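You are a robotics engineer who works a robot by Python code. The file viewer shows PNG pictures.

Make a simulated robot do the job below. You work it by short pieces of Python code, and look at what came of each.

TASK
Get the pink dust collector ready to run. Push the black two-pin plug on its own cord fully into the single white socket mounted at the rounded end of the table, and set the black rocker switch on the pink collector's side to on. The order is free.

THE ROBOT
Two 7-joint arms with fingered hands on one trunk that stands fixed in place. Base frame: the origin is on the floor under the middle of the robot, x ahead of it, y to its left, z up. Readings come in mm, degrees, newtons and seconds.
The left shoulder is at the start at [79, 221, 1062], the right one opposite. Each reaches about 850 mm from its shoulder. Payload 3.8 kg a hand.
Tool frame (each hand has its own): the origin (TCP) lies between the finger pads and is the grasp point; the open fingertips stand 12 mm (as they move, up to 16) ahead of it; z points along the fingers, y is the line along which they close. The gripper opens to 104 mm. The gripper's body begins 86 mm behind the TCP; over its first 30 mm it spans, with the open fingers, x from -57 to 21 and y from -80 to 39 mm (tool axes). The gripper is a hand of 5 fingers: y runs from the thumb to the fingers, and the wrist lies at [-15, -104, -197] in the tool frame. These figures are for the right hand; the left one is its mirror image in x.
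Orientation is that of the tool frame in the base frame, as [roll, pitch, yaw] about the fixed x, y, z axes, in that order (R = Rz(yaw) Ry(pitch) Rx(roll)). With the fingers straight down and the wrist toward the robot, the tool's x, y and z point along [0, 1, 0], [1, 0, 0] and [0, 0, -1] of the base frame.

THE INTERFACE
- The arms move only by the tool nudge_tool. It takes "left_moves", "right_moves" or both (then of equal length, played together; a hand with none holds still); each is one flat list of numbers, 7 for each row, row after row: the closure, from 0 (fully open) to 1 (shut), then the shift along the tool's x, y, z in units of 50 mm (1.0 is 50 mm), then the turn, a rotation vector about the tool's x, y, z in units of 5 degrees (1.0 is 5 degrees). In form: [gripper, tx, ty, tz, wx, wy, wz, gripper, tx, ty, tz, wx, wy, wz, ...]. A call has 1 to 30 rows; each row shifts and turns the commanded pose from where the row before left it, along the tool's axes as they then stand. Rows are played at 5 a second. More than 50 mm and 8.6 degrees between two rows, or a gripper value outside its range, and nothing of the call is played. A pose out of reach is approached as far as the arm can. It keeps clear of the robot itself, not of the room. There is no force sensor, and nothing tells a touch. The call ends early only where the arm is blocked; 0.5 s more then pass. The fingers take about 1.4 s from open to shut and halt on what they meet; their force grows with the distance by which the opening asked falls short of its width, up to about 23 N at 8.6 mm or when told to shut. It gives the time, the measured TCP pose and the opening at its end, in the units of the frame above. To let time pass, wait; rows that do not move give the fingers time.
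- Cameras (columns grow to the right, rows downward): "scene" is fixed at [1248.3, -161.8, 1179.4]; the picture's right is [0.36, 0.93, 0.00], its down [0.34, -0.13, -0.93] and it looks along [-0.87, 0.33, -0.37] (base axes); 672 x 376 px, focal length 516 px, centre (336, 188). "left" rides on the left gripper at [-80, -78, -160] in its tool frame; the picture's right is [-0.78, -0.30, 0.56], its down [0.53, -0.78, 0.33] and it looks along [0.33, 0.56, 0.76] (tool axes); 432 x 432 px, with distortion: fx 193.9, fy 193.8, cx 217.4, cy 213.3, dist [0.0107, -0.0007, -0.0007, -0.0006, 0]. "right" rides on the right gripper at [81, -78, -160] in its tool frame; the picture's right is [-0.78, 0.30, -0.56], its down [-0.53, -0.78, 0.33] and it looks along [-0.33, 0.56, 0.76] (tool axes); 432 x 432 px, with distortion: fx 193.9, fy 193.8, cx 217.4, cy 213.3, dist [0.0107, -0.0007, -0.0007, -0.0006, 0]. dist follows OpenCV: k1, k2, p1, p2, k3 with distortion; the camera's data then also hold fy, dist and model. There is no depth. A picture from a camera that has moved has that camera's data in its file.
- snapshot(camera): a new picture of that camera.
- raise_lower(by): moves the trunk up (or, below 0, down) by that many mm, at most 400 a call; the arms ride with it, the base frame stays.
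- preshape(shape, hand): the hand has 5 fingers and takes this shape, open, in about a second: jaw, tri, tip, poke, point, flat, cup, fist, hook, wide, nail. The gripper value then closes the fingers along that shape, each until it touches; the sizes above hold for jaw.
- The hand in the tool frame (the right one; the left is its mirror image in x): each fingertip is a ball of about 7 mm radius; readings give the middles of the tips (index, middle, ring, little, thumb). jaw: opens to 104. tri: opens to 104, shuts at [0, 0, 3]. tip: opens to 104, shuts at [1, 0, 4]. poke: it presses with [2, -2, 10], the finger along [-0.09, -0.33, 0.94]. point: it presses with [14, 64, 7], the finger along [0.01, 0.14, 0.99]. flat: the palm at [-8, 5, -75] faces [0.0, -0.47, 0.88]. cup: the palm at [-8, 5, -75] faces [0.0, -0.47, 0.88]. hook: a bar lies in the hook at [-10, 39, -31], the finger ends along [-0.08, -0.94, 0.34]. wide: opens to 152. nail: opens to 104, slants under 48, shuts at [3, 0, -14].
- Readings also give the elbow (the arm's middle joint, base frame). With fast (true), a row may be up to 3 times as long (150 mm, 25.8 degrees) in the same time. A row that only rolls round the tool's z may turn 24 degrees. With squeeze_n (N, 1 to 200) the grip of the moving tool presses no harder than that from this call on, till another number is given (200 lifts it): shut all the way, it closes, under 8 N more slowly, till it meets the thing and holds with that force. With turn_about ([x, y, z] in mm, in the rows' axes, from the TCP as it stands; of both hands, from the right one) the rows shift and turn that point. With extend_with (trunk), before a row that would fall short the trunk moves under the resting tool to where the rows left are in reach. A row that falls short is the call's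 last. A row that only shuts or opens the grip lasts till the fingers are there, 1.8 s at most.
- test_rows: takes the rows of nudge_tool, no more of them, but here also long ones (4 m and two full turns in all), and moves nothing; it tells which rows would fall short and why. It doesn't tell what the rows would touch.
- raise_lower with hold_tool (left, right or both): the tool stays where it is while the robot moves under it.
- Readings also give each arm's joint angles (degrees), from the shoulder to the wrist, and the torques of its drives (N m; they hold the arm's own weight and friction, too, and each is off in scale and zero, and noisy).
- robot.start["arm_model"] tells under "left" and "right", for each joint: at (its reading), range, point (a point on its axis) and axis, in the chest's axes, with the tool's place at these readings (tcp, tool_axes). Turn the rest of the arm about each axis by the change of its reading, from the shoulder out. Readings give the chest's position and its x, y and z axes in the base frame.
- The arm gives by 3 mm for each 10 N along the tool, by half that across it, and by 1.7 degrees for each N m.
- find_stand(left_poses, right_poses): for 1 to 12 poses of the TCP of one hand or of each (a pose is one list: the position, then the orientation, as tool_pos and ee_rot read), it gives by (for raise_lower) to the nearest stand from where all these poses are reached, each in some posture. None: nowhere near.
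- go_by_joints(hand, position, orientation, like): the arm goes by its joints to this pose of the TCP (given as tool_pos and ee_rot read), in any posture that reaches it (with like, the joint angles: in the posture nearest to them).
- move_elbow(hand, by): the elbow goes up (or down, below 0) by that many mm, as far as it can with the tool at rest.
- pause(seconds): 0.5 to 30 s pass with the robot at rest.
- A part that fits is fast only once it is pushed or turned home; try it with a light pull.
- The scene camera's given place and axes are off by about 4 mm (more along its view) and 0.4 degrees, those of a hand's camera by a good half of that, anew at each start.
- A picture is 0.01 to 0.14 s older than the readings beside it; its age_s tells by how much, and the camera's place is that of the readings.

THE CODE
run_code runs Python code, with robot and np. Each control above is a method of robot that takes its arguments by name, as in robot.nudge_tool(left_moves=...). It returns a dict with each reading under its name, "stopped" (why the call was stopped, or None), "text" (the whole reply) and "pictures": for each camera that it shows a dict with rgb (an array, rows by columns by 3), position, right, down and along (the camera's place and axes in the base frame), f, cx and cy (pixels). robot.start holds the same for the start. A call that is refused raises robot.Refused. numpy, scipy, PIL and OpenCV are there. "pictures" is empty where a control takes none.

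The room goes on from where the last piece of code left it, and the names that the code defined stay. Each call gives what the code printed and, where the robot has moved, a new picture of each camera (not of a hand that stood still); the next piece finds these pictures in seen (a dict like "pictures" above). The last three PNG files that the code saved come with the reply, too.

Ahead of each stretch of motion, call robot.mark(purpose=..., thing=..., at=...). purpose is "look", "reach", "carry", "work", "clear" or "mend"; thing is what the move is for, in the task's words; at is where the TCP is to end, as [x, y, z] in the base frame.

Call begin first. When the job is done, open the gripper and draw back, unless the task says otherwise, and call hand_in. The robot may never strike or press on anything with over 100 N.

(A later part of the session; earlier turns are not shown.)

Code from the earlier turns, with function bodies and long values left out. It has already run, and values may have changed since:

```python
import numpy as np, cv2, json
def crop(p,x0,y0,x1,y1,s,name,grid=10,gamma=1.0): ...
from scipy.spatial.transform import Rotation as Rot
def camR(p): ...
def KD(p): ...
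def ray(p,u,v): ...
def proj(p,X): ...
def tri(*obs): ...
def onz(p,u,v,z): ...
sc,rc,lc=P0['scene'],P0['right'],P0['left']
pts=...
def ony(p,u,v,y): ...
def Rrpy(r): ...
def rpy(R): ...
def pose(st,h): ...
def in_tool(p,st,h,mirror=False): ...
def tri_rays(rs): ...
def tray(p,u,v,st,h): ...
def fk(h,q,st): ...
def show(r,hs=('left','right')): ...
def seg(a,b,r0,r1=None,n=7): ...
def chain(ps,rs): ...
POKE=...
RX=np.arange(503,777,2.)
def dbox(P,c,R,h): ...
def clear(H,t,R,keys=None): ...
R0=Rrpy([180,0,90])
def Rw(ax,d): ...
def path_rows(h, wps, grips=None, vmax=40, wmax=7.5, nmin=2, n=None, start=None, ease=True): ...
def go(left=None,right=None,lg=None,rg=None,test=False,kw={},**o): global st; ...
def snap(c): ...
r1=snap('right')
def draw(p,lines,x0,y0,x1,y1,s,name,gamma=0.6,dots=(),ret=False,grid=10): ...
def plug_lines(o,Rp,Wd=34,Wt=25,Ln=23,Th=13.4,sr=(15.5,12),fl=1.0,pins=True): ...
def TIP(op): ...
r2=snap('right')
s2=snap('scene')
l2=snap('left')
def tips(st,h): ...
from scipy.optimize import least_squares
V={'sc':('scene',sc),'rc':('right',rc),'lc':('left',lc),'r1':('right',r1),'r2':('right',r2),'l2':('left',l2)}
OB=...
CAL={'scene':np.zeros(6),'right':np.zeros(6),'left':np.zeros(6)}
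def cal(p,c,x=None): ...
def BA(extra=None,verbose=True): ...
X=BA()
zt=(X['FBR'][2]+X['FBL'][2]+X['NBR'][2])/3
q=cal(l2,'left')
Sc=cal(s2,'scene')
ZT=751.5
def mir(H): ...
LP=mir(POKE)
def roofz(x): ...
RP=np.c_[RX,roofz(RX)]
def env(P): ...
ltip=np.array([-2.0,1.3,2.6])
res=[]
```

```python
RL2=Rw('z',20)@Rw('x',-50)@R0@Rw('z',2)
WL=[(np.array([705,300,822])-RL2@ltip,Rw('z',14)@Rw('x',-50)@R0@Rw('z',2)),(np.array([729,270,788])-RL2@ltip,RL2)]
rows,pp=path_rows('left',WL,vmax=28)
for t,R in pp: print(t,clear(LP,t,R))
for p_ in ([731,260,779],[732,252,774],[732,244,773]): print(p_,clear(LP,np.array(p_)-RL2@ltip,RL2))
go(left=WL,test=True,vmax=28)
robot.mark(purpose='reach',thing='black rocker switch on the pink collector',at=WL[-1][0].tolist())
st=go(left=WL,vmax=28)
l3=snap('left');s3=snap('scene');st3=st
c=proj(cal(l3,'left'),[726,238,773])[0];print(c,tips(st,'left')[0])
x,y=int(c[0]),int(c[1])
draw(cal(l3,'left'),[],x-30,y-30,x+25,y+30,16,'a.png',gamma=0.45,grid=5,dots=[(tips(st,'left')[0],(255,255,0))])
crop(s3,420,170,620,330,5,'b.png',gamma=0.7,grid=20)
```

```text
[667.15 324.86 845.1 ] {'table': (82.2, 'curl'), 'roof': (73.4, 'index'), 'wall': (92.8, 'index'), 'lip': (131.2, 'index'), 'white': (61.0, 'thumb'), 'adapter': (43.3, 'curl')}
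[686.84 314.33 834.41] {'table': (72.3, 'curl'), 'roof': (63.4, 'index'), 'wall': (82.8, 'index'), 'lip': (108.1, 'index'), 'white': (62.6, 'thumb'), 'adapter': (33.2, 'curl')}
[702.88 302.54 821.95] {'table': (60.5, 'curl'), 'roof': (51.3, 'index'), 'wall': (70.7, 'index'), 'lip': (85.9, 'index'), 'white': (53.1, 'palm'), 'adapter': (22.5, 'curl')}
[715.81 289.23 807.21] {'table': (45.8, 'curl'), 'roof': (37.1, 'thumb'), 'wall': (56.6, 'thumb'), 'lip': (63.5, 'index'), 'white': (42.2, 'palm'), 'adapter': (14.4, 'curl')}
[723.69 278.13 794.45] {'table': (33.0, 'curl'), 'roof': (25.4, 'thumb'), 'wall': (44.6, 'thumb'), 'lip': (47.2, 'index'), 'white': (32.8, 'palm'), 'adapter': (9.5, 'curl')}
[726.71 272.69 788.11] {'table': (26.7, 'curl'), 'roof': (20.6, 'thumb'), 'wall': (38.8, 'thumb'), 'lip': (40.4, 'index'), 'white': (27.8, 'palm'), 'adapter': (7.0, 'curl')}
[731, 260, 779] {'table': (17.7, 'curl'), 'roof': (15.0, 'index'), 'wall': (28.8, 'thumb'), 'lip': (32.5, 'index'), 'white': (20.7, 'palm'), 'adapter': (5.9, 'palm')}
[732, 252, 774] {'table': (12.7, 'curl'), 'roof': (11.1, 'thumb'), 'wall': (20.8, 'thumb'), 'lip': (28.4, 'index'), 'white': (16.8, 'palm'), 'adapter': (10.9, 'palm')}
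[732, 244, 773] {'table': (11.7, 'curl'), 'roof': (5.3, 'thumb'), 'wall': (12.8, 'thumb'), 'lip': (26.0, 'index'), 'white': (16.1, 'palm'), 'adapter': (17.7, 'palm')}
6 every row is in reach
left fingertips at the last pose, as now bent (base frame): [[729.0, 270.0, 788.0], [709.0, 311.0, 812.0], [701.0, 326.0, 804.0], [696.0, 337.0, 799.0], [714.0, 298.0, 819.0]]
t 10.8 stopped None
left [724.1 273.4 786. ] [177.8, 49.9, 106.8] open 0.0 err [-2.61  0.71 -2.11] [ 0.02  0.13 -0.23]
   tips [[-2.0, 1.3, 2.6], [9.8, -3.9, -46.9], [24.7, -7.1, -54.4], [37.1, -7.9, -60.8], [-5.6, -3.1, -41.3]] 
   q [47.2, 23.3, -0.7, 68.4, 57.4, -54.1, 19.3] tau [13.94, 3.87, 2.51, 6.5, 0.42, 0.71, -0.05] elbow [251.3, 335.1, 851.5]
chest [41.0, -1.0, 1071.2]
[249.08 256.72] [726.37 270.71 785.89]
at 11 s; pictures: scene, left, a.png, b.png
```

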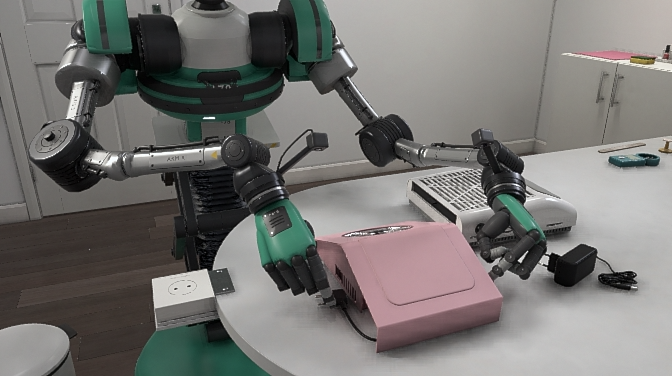

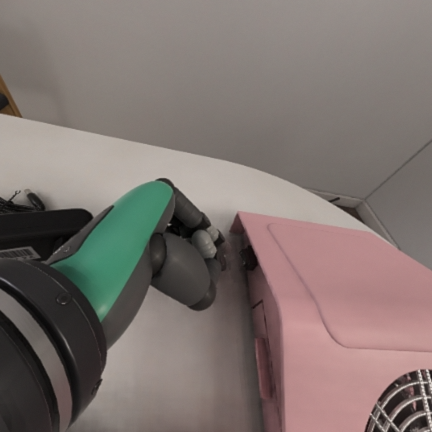

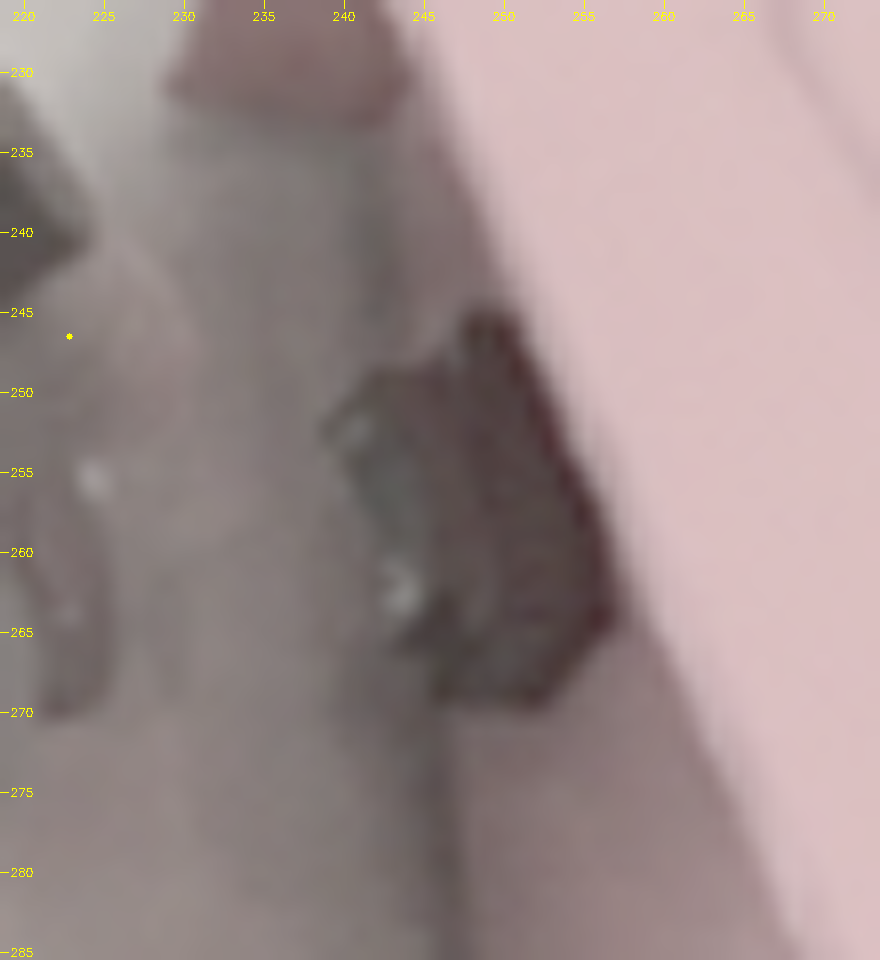

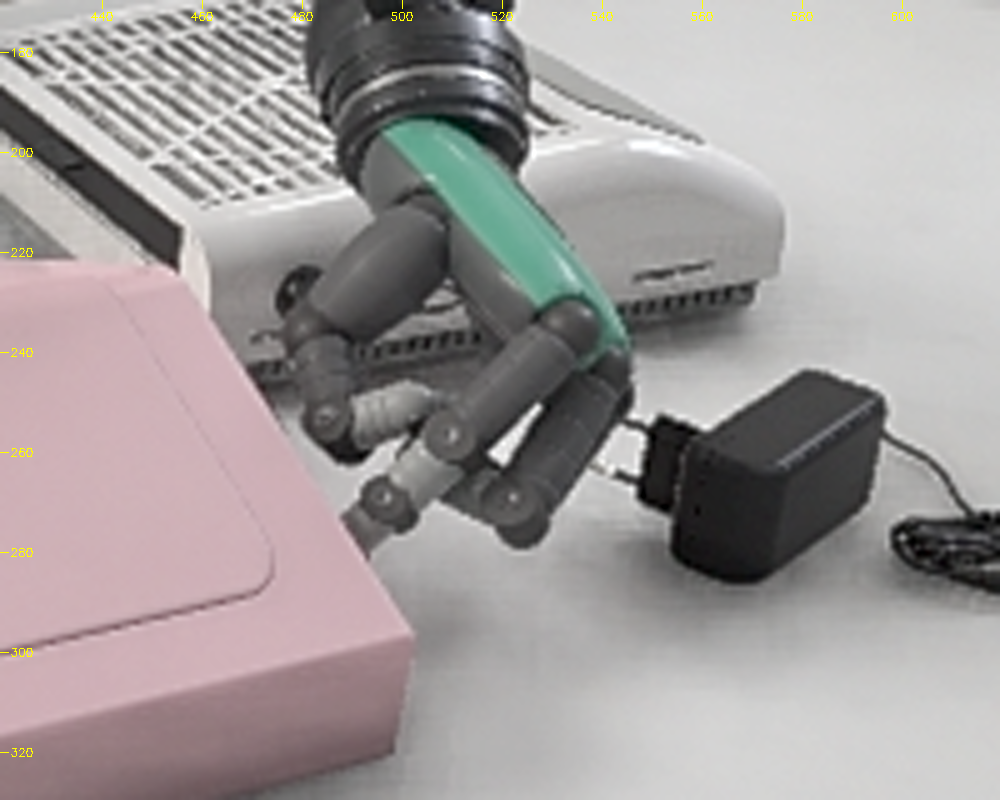

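```python
q2,q3=cal(l2,'left'),cal(l3,'left')
F={'rk far bottom':((236.8,224.3),(238.7,252.5)),'rk far top':((238.5,221.3),(242.3,248.7)),'rk near bottom':((241.5,231.3),(243.3,265.7)),
'bz near top back':((249.7,227.7),(257,264)),'bz near bottom back':((247.2,232.8),(252,270)),'bz near bottom front':((243.5,232.8),(245.8,269.3)),'bz far top front':((241.7,218.2),(247.7,245)),'lip corner':((223.3,212),(228.7,231.3)),'lip wall':((232.2,211.8),(242.3,233.3))}
for k,(a,b) in F.items(): print(k,*tri((q2,*a),(q3,*b)))
print(fk('left',st['left_joint angles'],st)[2])
def avg(c,n=8):
    ps=[snap(c) for _ in range(n)];p=dict(ps[0]);p['rgb']=np.mean([x['rgb'] for x in ps],axis=0);print(np.std([x['rgb'] for x in ps],axis=0).mean());return p
def zoom(p,x0,y0,x1,y1,s,name,lo=0,hi=255,**k):
    q=dict(p);q['rgb']=np.clip((p['rgb'].astype(float)-lo)/(hi-lo)*255,0,255).astype(np.uint8);crop(q,x0,y0,x1,y1,s,name,**k)
l3a=avg('left')
zoom(l3a,232,240,264,275,26,'a.png',lo=0,hi=70,grid=5)
zoom(l2,230,212,256,238,30,'c.png',lo=0,hi=110,grid=5)
crop(s3,340,100,580,240,4,'b.png',gamma=0.7,grid=20)
```

```text
rk far bottom [732.2  248.05 769.  ] [[0.0, 0.1], [-0.0, -0.1]]
rk far top [735.64 244.69 772.35] [[0.0, 0.1], [-0.0, -0.2]]
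rk near bottom [719.12 242.73 765.56] [[0.1, 0.3], [-0.1, -0.5]]
bz near top back [718.77 230.48 774.11] [[0.2, 0.5], [-0.2, -0.8]]
bz near bottom back [715.37 232.98 765.01] [[0.1, 0.2], [-0.1, -0.4]]
bz near bottom front [715.4  240.39 765.77] [[0.2, 0.4], [-0.1, -0.7]]
bz far top front [737.14 240.46 778.67] [[0.0, 0.1], [0.0, -0.1]]
lip corner [773.91 252.84 750.55] [[0.0, 0.3], [0.1, -0.4]]
lip wall [773.85 233.81 749.89] [[0.0, 0.1], [0.0, -0.2]]
[[  79.46  151.   1061.76]
 [  79.46  220.   1061.76]
 [ 123.5   254.66  994.39]
 [ 250.93  335.22  853.14]
 [ 356.96  360.43  849.3 ]
 [ 572.36  390.58  898.65]
 [ 615.06  369.4   871.13]]
3.226101837045524
at 11 s; pictures: a.png, c.png, b.png
```

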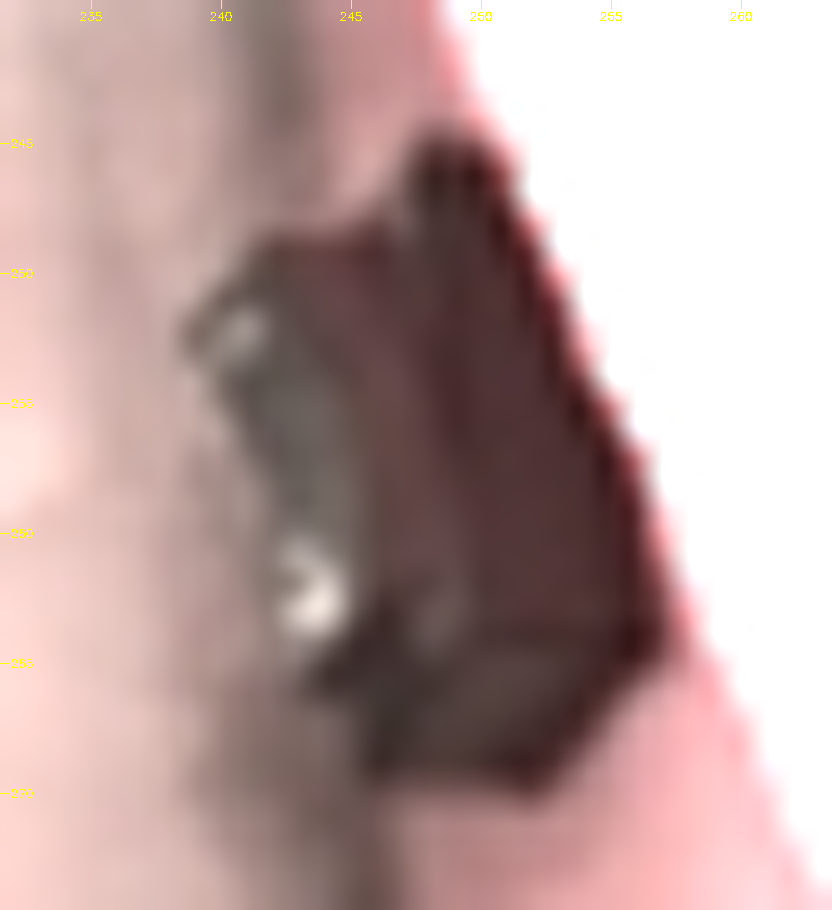

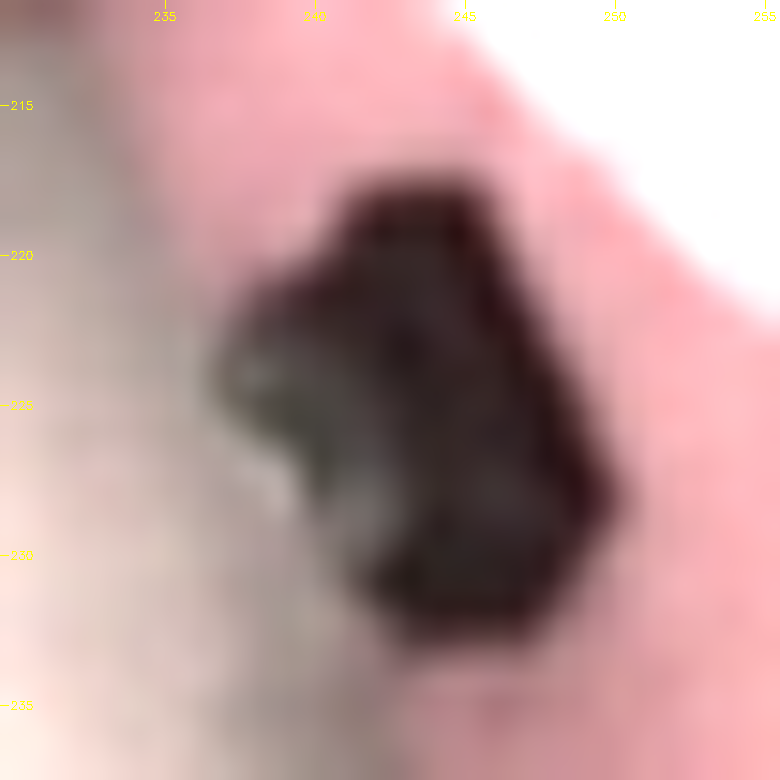

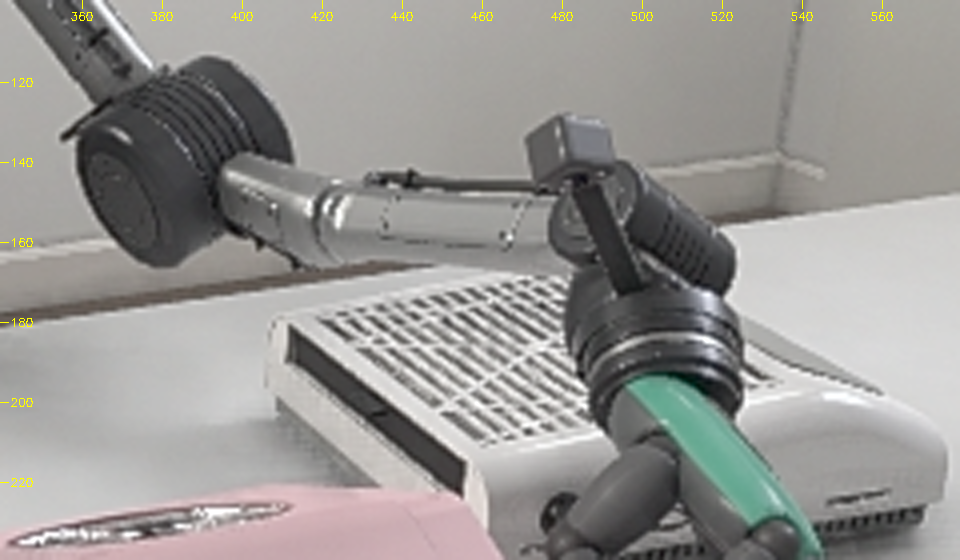

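```python
robot.mark(purpose='reach',thing='black rocker switch on the pink collector',at=(np.array([733,259,773])-RL2@ltip).tolist())
st=robot.move_elbow(hand='left',by=50);show(st,['left'])
print(fk('left',st['left_joint angles'],st)[2])
WL=[(np.array([733,259,774])-RL2@ltip,RL2)]
st=go(left=WL,vmax=8,n=3)
print(tips(st,'left')[0]);print(fk('left',st['left_joint angles'],st)[2])
l4=avg('left',4);s4=snap('scene')
q=cal(l4,'left');c=proj(q,[726,240,773])[0];x,y=int(c[0]),int(c[1])
def box(x0,x1,y0,y1,z0,z1,c=(0,255,0)):
    L=[]
    for a in(y0,y1):
        for b in(z0,z1): L.append(((x0,a,b),(x1,a,b),c))
    for a in(x0,x1):
        for b in(z0,z1): L.append(((a,y0,b),(a,y1,b),c))
        for b in(y0,y1): L.append(((a,b,z0),(a,b,z1),c))
    return L
q['rgb']=np.clip(q['rgb']*2,0,255).astype(np.uint8)
draw(q,box(715.5,737,234,240,765.5,779),x-35,y-30,x+20,y+30,16,'a.png',gamma=0.7,grid=5,dots=[(tips(st,'left')[0],(255,255,0))])
crop(s4,420,170,620,330,5,'b.png',gamma=0.7,grid=20)
```

```text
t 12.0 stopped None
left [724.4 273.8 786.5] [177.9, 49.8, 107.0] open 0.0 err [-2.31  1.11 -1.61] [ 0.1   0.22 -0.11]
   tips [[-2.0, 1.3, 2.6], [9.8, -3.9, -46.9], [24.7, -7.1, -54.4], [37.1, -7.9, -60.8], [-5.6, -3.1, -41.3]] 
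   q [53.5, 42.1, -31.1, 68.5, 79.2, -37.8, 28.4] tau [13.77, 3.93, 5.85, 4.1, 0.46, 0.68, -0.16] elbow [244.2, 404.7, 903.4]
chest [41.0, -0.9, 1071.4]
[[  79.46  151.1  1061.93]
 [  79.46  220.1  1061.92]
 [ 120.82  278.84 1011.73]
 [ 243.24  404.6   902.71]
 [ 350.86  415.58  888.92]
 [ 572.27  390.86  899.49]
 [ 615.05  369.83  871.99]]
t 13.0 stopped None
left [729.4 262.6 772.2] [177.9, 49.8, 107.0] open 0.0 err [-1.31  0.91 -1.91] [ 0.1   0.22 -0.11]
   tips [[-2.0, 1.3, 2.6], [9.8, -3.9, -46.9], [24.7, -7.1, -54.4], [37.1, -7.9, -60.8], [-5.6, -3.1, -41.3]] 
   q [53.6, 39.8, -31.7, 66.7, 78.2, -36.5, 27.8] tau [13.81, 4.21, 5.44, 4.22, 0.27, 0.81, -0.1] elbow [248.1, 397.0, 899.6]
chest [40.9, -1.0, 1071.4]
[731.68 259.91 772.08]
[[  79.36  151.   1061.95]
 [  79.36  220.   1061.94]
 [ 122.28  276.08 1010.06]
 [ 248.    395.05  897.24]
 [ 355.31  404.83  880.46]
 [ 576.73  378.6   886.04]
 [ 619.49  357.48  858.58]]
7.682571614536038
at 13 s; pictures: scene, left, a.png, b.png
```

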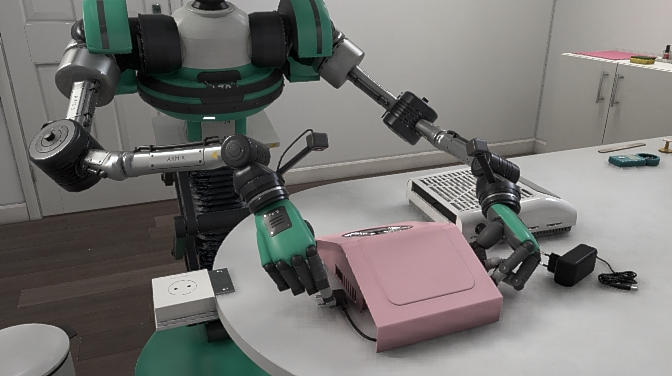

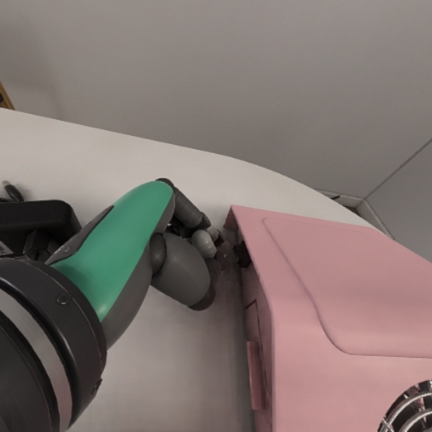

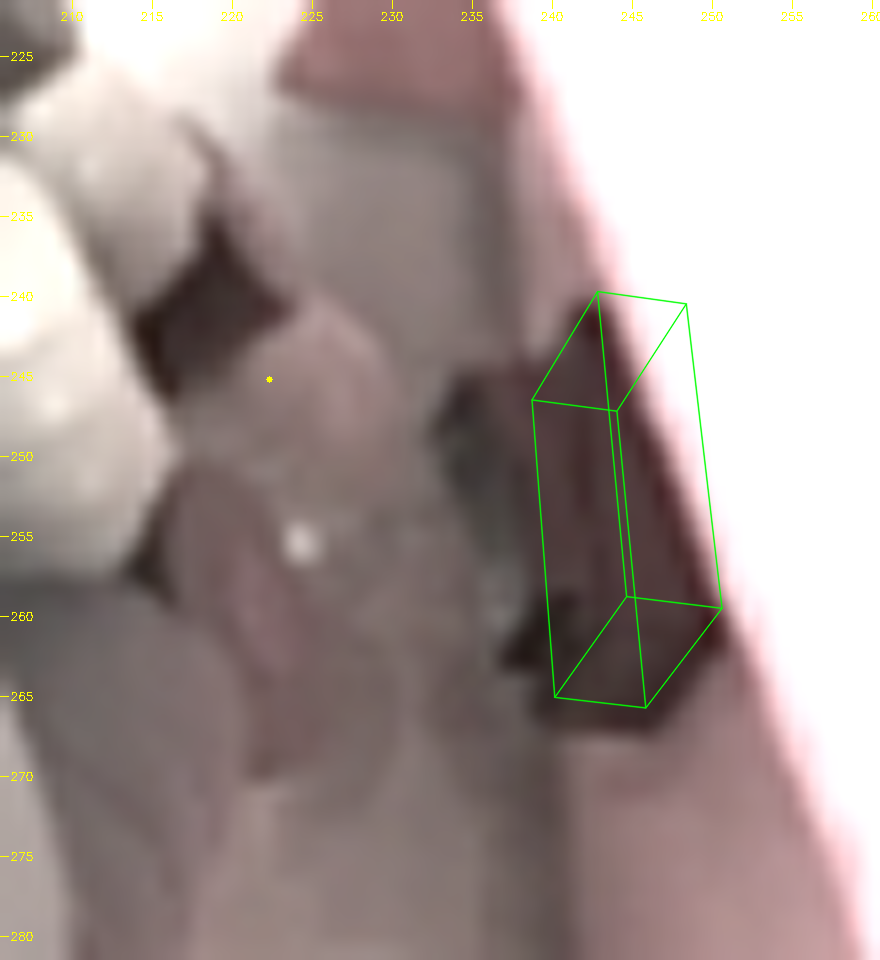

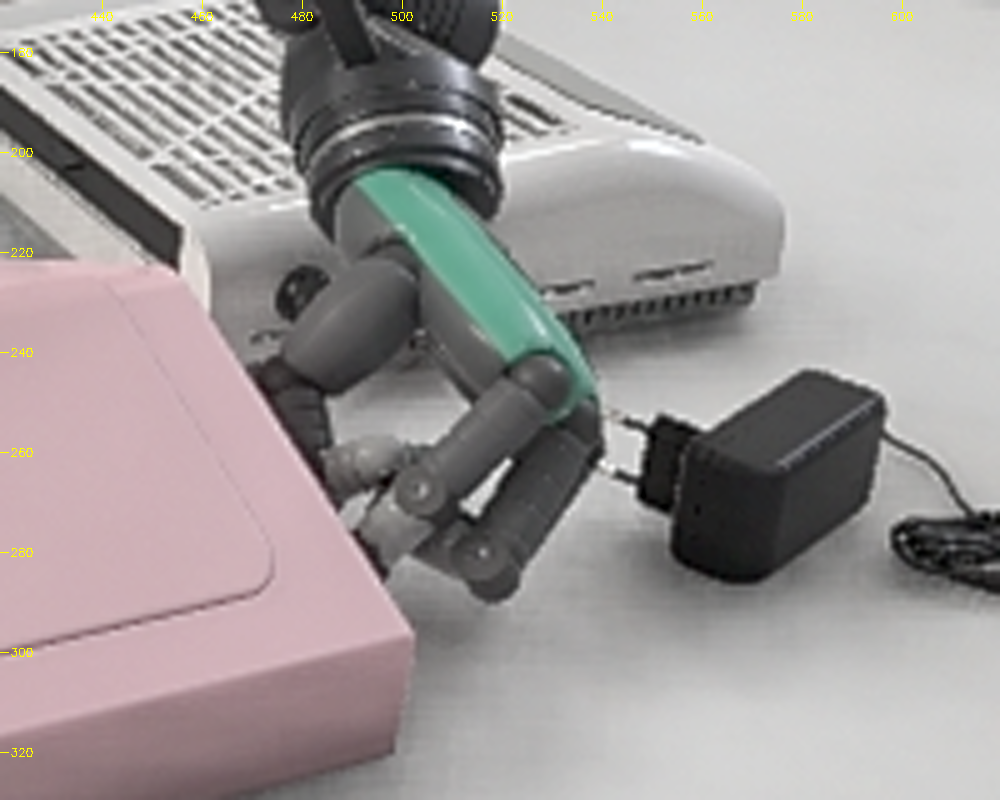

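```python
WL=[(np.array([733.3,247,774])-RL2@ltip,RL2)]
robot.mark(purpose='work',thing='black rocker switch on the pink collector',at=WL[0][0].tolist())
st=go(left=WL,n=5)
print(tips(st,'left')[0])
snap('left');l5=avg('left',4);s5=snap('scene')
q=cal(l5,'left');c=proj(q,[726,240,773])[0];x,y=int(c[0]),int(c[1])
q['rgb']=np.clip(q['rgb']*2,0,255).astype(np.uint8)
draw(q,box(715.5,737,234,240,765.5,779),x-25,y-30,x+25,y+30,16,'a.png',gamma=0.7,grid=5,dots=[(tips(st,'left')[0],(255,255,0))])
crop(s5,420,170,620,330,5,'b.png',gamma=0.7,grid=20)
```

```text
t 14.3 stopped None
left [730.7 250.5 773.2] [177.9, 49.8, 107.0] open 0.0 err [-0.31  0.81 -0.91] [ 0.1   0.22 -0.11]
   tips [[-2.0, 1.3, 2.6], [9.8, -3.9, -46.9], [24.7, -7.1, -54.4], [37.1, -7.9, -60.8], [-5.6, -3.1, -41.3]] 
   q [53.8, 39.3, -32.3, 67.6, 76.0, -36.2, 30.3] tau [14.16, 2.19, 5.05, 5.28, 0.71, 0.52, -0.11] elbow [247.1, 394.7, 895.6]
chest [41.1, -0.7, 1071.4]
[732.98 247.81 773.08]
2.757973307323301
at 14 s; pictures: scene, left, a.png, b.png
```

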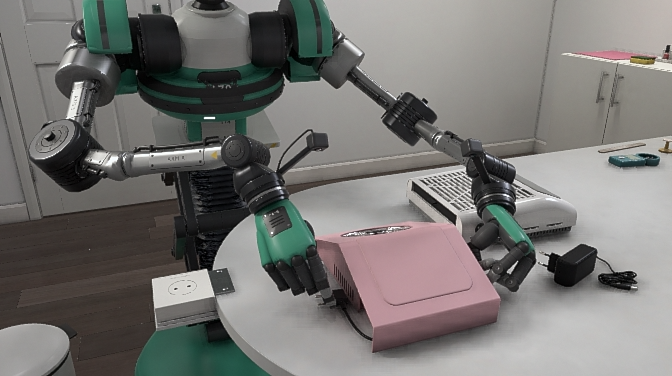

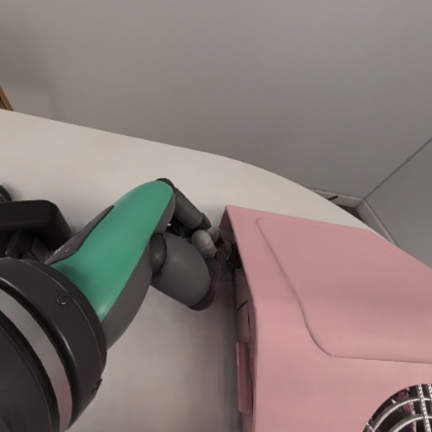

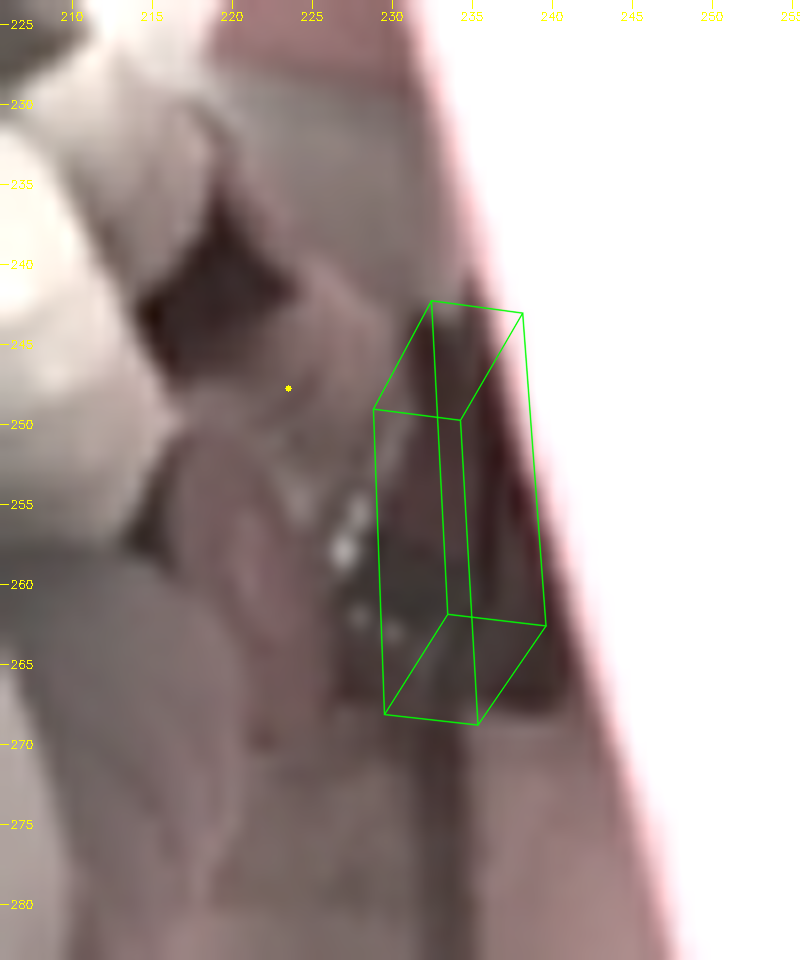

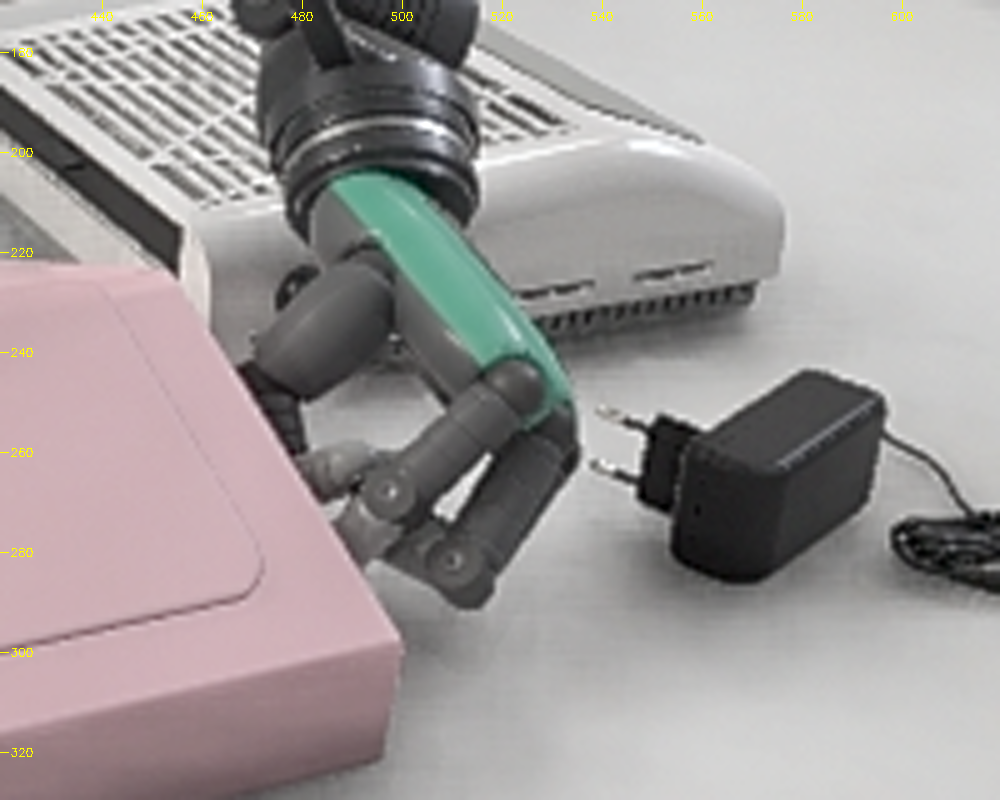

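```python
WL=[(np.array([732,259,776])-RL2@ltip,RL2),(np.array([726,271,792])-RL2@ltip,RL2)]
robot.mark(purpose='clear',thing='black rocker switch on the pink collector',at=WL[-1][0].tolist())
st=go(left=WL,vmax=15)
snap('left');l6=avg('left',6);s6=snap('scene');r6=avg('right',4);st6=st
q=cal(l6,'left');c=proj(q,[726,237,773])[0];x,y=int(c[0]),int(c[1])
zoom(l6,x-17,y-17,x+15,y+18,26,'a.png',lo=0,hi=70,grid=5)
po=np.array([650.2,54.6,758.0]);pR=Rw('z',-8.3)
L=plug_lines(po,pR,Wd=32,Wt=24,Ln=22.5,Th=13)
D=[(q_,(255,255,0)) for q_ in tips(st,'right')] if 'right_fingertips' in st else []
draw(cal(s6,'scene'),L,290,240,390,360,9,'b.png',gamma=0.5,dots=D)
r6['rgb']=r6['rgb'].astype(np.uint8)
draw(cal(r6,'right'),L,170,195,260,300,10,'c.png',gamma=0.5,dots=D)
show(st,['right'])
```

```text
t 15.6 stopped None
left [722.  273.  792.5] [177.9, 49.8, 107.0] open 0.0 err [-1.71 -0.69  0.39] [ 0.1   0.22 -0.11]
   tips [[-3.1, 1.5, 3.7], [9.8, -3.9, -46.9], [24.7, -7.1, -54.4], [37.1, -7.9, -60.8], [-5.6, -3.1, -41.3]] 
   q [53.0, 42.6, -30.4, 70.2, 78.1, -38.5, 29.9] tau [14.02, 4.5, 5.82, 4.18, 0.42, 0.67, -0.18] elbow [240.0, 408.9, 901.4]
chest [40.9, -1.0, 1071.4]
5.669479530323195
4.43576581947474
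t 15.6 stopped None
right [650.2  49.4 775.7] [-179.7, -24.9, 79.9] open 52.1 err [0.1  0.89 0.71] [-0.05  0.29  0.03]
   tips [[-0.3, 33.5, 4.2], [-8.7, -4.6, -47.1], [-25.2, -6.6, -54.8], [-37.3, -7.8, -60.9], [-1.2, -34.5, 3.4]] 
   q [70.3, 17.4, -63.5, 83.1, 29.4, -64.1, 77.9] tau [10.85, -0.22, 4.9, 6.82, -0.18, 0.39, 0.04] elbow [320.9, -282.4, 916.6]
chest [40.9, -1.0, 1071.4]
at 16 s; pictures: scene, left, a.png, b.png, c.png
```

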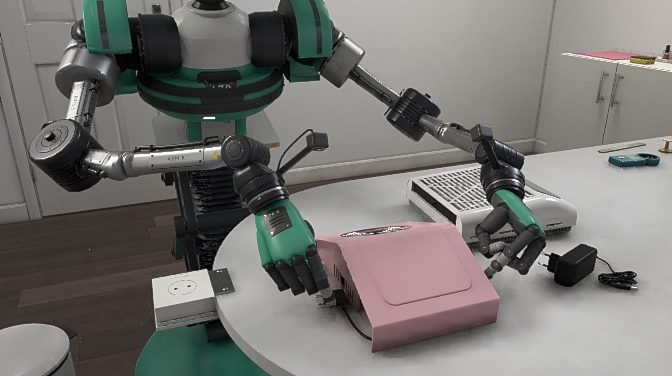

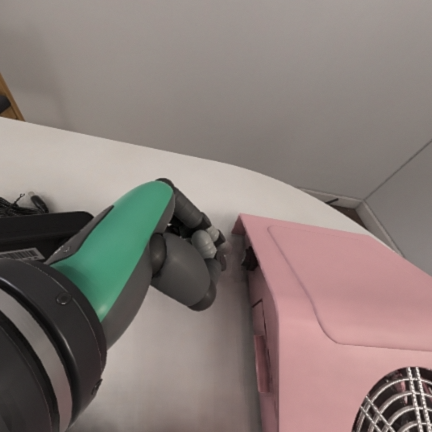

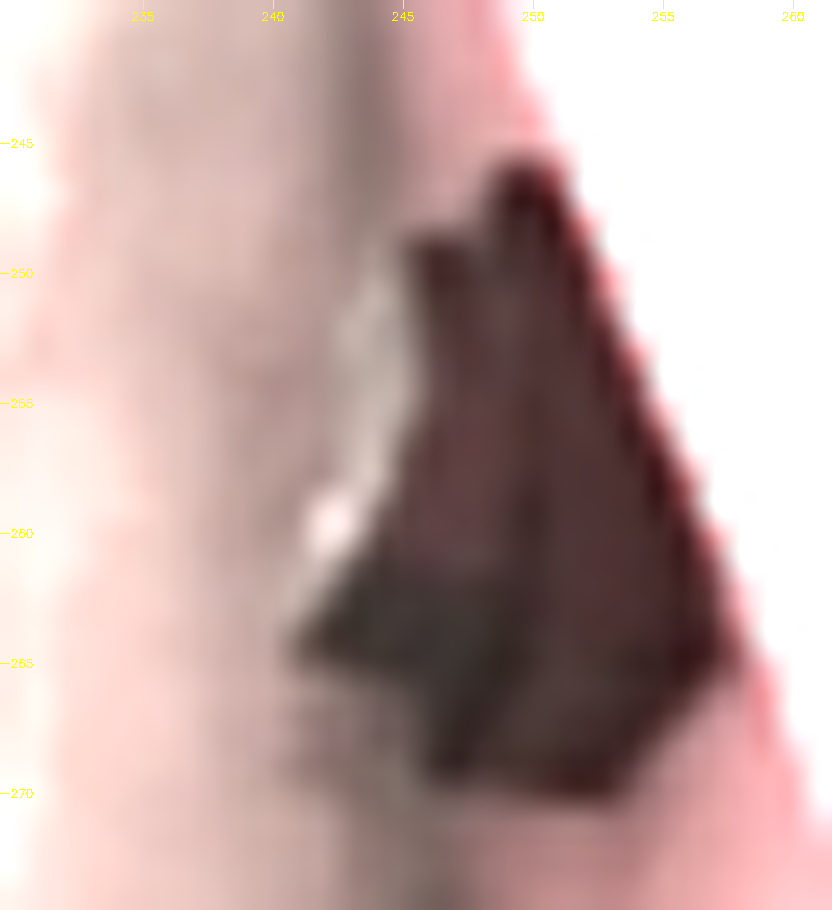

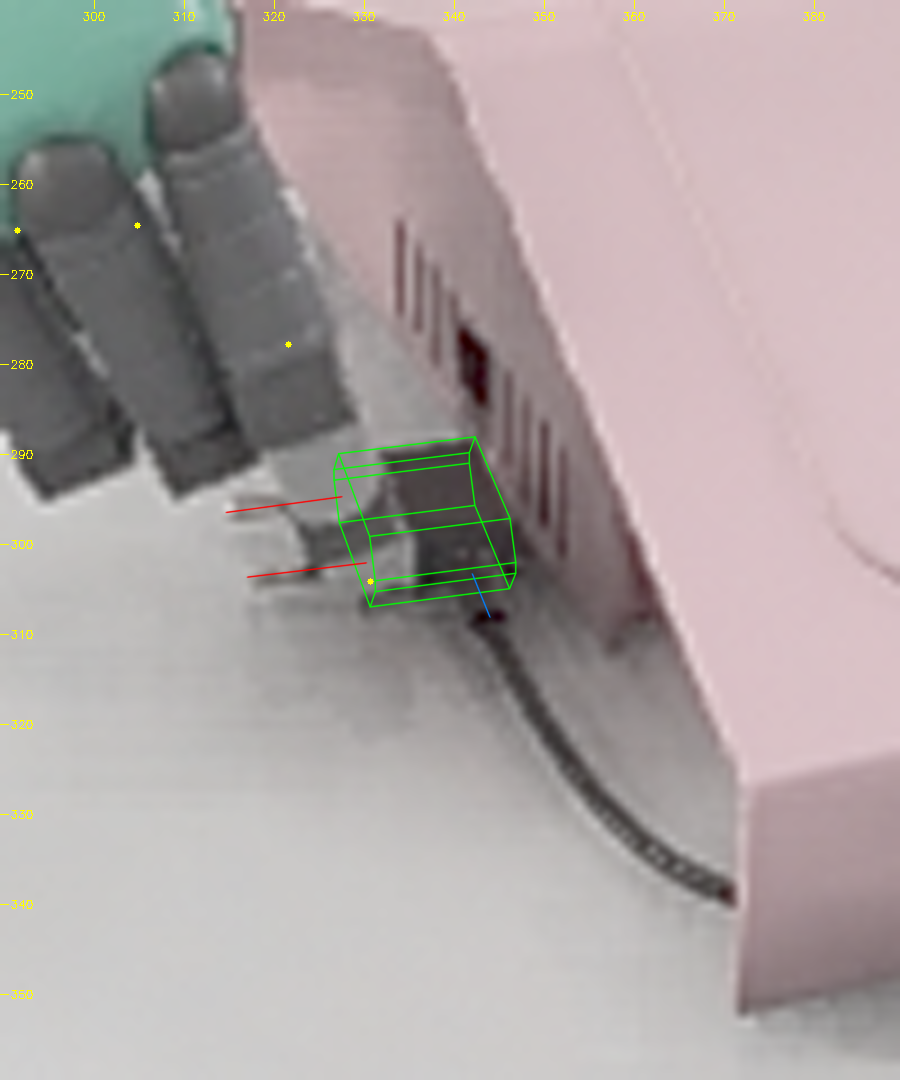

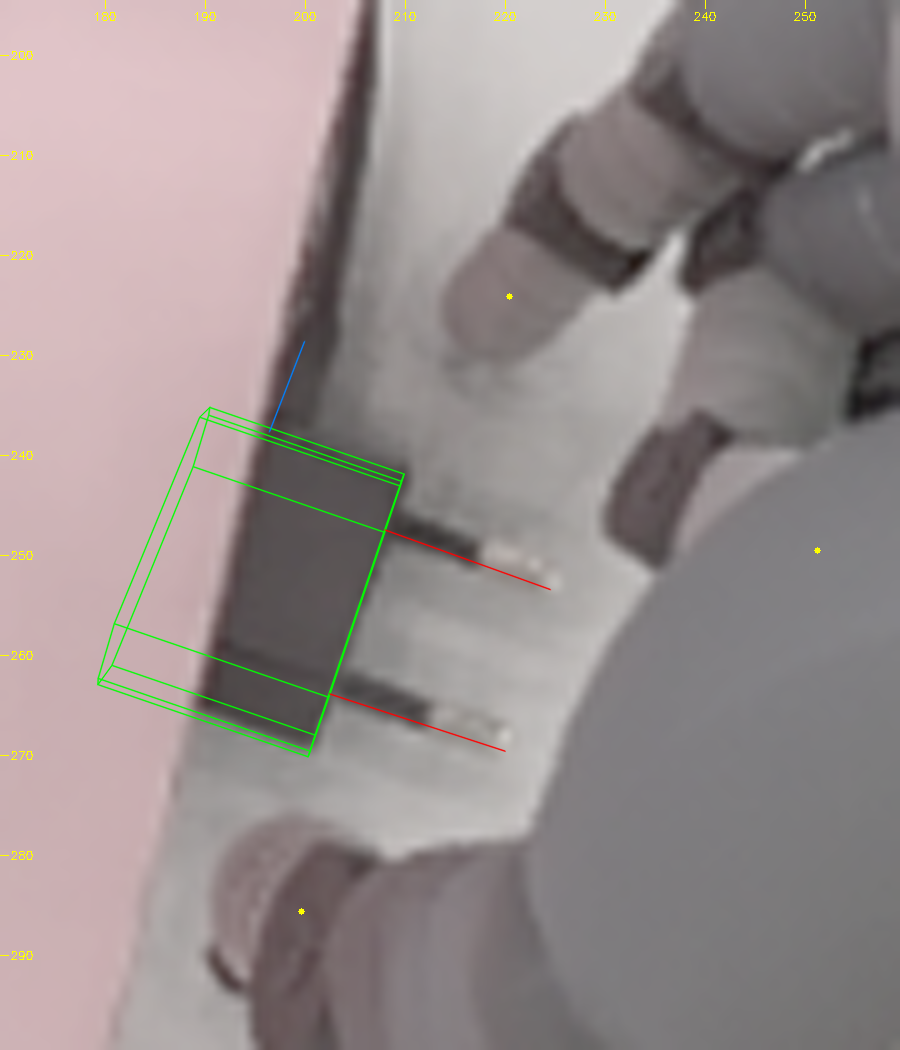

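```python
Rg=Rw('z',-9.5)@Rw('x',26)@R0
tg=po+pR@[0,4.0,0.3]-Rg@[-0.5,0,3.7]
print(tg)
WR=[(tg+pR@[0,-3,6],Rg),(tg,Rg)]
RL3=Rw('z',-10)@Rw('x',-40)@R0
WL=[(np.array([705,290,850]),Rw('z',10)@Rw('x',-47)@R0),(np.array([670,230,920]),RL3)]
rows,pp=path_rows('left',WL,vmax=36)
for t,R in pp: print(t,{k:v[0] for k,v in clear(LP,t,R).items()})
go(left=WL,right=WR,rg=[0.53,0.55],test=True,vmax=36)
robot.mark(purpose='reach',thing='black two-pin plug',at=tg.tolist())
st=go(left=WL,right=WR,rg=[0.53,0.55],vmax=36)
snap('right');r7=avg('right',4);s7=avg('scene',4);st7=st
L=plug_lines(po,pR,Wd=32,Wt=24,Ln=22.5,Th=13)
D=[(q_,(255,255,0)) for q_ in tips(st,'right')];print(tips(st,'right'))
for p_ in(r7,s7): p_['rgb']=p_['rgb'].astype(np.uint8)
draw(cal(s7,'scene'),L,300,270,365,330,14,'b.png',gamma=0.5,dots=D)
draw(cal(r7,'right'),L,180,205,250,295,11,'c.png',gamma=0.5,dots=D)
```

```text
[650.58  57.4  761.84]
[719.17 281.52 807.99] {'table': 47.5, 'roof': 29.0, 'wall': 48.4, 'lip': 56.9, 'white': 46.0, 'adapter': 20.0}
[710.54 288.93 835.06] {'table': 76.1, 'roof': 43.9, 'wall': 62.5, 'lip': 80.1, 'white': 74.3, 'adapter': 41.0}
[701.38 289.18 858.91] {'table': 101.6, 'roof': 55.5, 'wall': 72.8, 'lip': 100.8, 'white': 94.6, 'adapter': 65.4}
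[691.75 279.86 880.82] {'table': 125.6, 'roof': 63.0, 'wall': 78.6, 'lip': 119.2, 'white': 109.1, 'adapter': 91.5}
[681.66 260.88 900.81] {'table': 147.7, 'roof': 70.7, 'wall': 82.8, 'lip': 137.5, 'white': 121.2, 'adapter': 119.5}
[673.78 240.89 914.25] {'table': 162.8, 'roof': 79.3, 'wall': 87.9, 'lip': 147.3, 'white': 131.0, 'adapter': 142.4}
[670. 230. 920.] {'table': 169.3, 'roof': 83.6, 'wall': 90.7, 'lip': 151.9, 'white': 136.4, 'adapter': 153.9}
7 every row is in reach
left fingertips at the last pose, as now bent (base frame): [[670.0, 226.0, 919.0], [672.0, 268.0, 950.0], [673.0, 285.0, 946.0], [674.0, 298.0, 943.0], [671.0, 252.0, 955.0]]
right fingertips at the last pose, as now bent (base frame): [[684.0, 54.0, 760.0], [642.0, 30.0, 802.0], [636.0, 13.0, 802.0], [633.0, 0.0, 802.0], [618.0, 64.0, 761.0]]
t 17.5 stopped None
left [671.2 230.7 916.9] [-180.0, 40.1, 80.3] open 0.0 err [ 1.2  0.7 -3.1] [-0.1   0.02  0.3 ]
   tips [[-3.1, 1.5, 3.7], [9.8, -3.9, -46.9], [24.7, -7.1, -54.4], [37.1, -7.9, -60.8], [-5.6, -3.1, -41.3]] 
   q [70.6, 43.7, -32.5, 71.5, 88.8, -69.7, 13.3] tau [14.95, 2.96, 6.01, 3.09, 0.64, 0.5, -0.13] elbow [278.9, 409.0, 959.8]
right [651.6  57.9 762.2] [-180.0, -26.1, 80.4] open 47.2 err [1.02 0.5  0.36] [ 0.1  -0.02 -0.1 ]
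   tips [[-0.7, 29.9, 3.6], [-8.7, -4.6, -47.1], [-25.2, -6.9, -56.3], [-35.6, -7.5, -61.9], [0.6, -31.1, 2.4]] 
   q [69.0, 16.1, -63.8, 80.9, 28.2, -61.2, 78.2] tau [11.12, -1.34, 4.97, 6.64, -0.12, 0.28, -0.06] elbow [323.3, -278.2, 907.5]
chest [40.4, -1.1, 1071.9]
5.748238215692282
0.6028715020184874
[[681.24  53.86 758.66]
 [642.31  30.53 800.67]
 [636.89  12.32 801.67]
 [634.33   0.78 802.13]
 [621.2   64.66 760.31]]
at 17 s; pictures: scene, right, left, b.png, c.png
```

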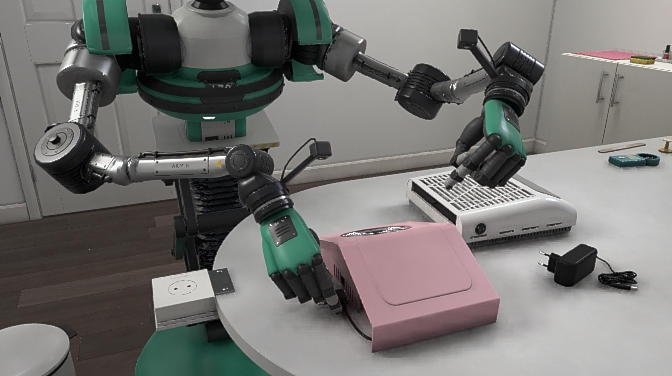

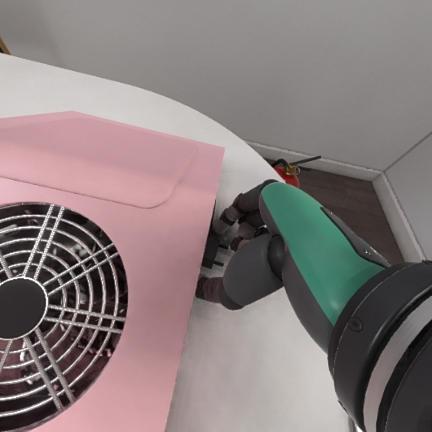

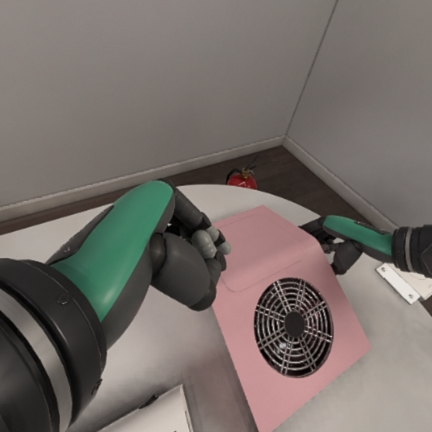

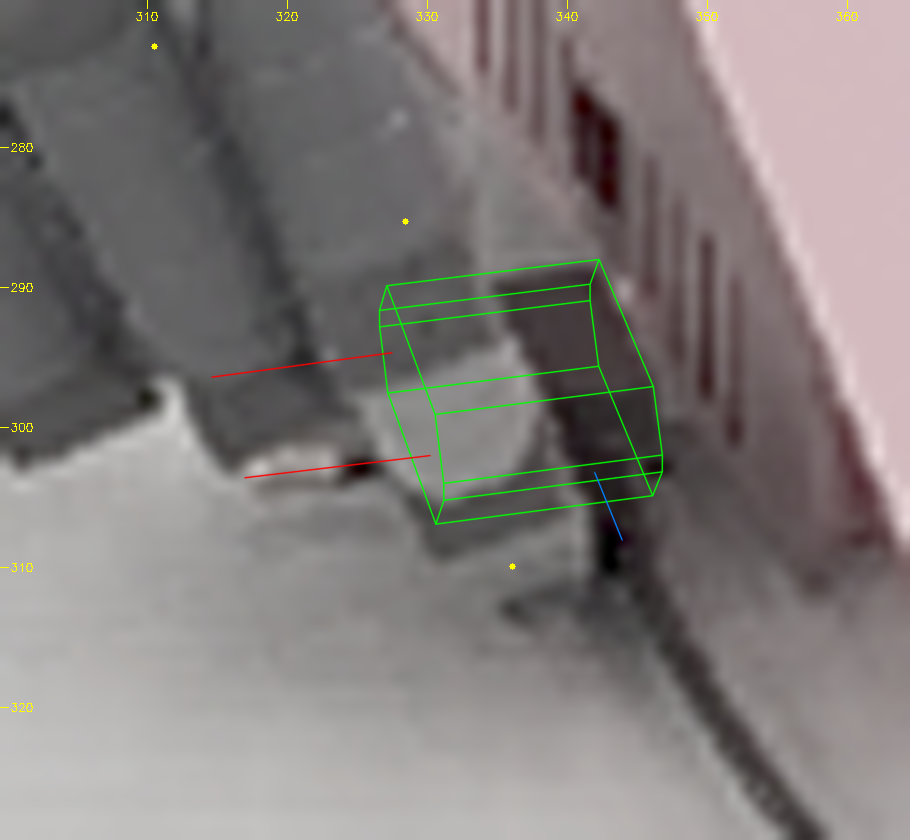

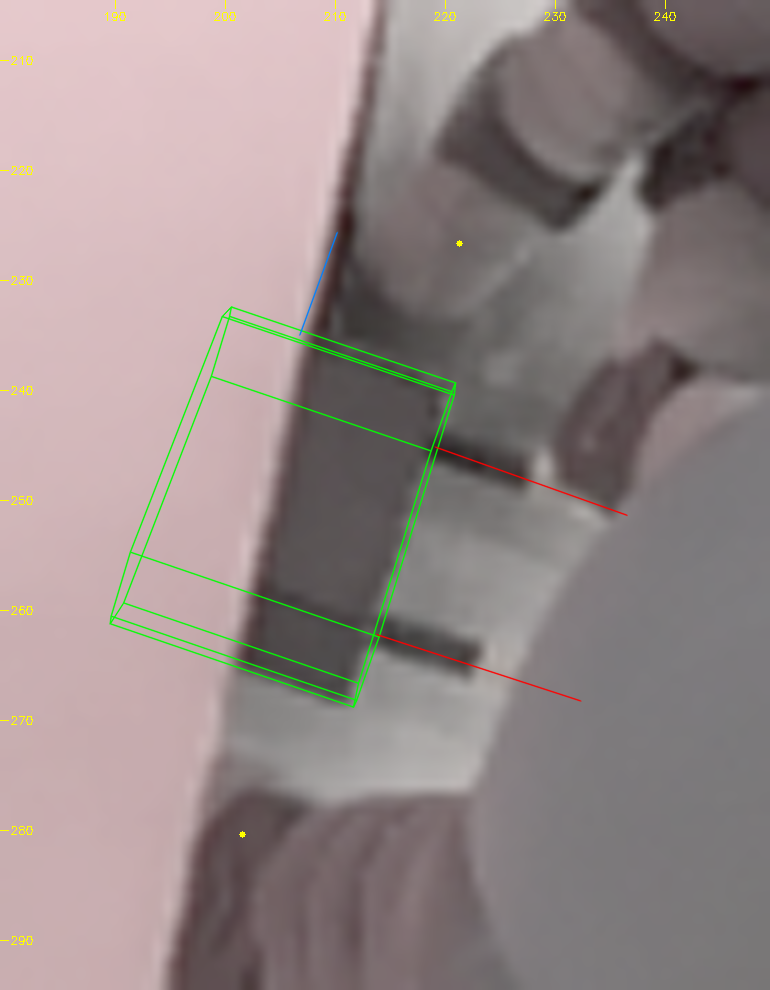

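```python
Xb,e=tri((cal(s7,'scene'),337,309.7),(cal(r7,'right'),218.3,227.5));print(Xb,e,(Xb-po)@pR)
print((tips(st,'right')-po)@pR)
zoom(s7,322,296,352,322,30,'a.png',lo=10,hi=130,grid=5)
zoom(r7,200,212,240,250,22,'b.png',lo=0,hi=110,grid=5)
```

```text
[679.86  56.28 757.64] [[0.4, -0.0], [0.4, 0.2]] [29.11  5.94 -0.36]
[[ 30.82   3.74   0.66]
 [ -4.34 -24.95  42.67]
 [ -7.06 -43.76  43.67]
 [ -7.93 -55.55  44.13]
 [-30.15   5.77   2.31]]
at 17 s; pictures: a.png, b.png
```

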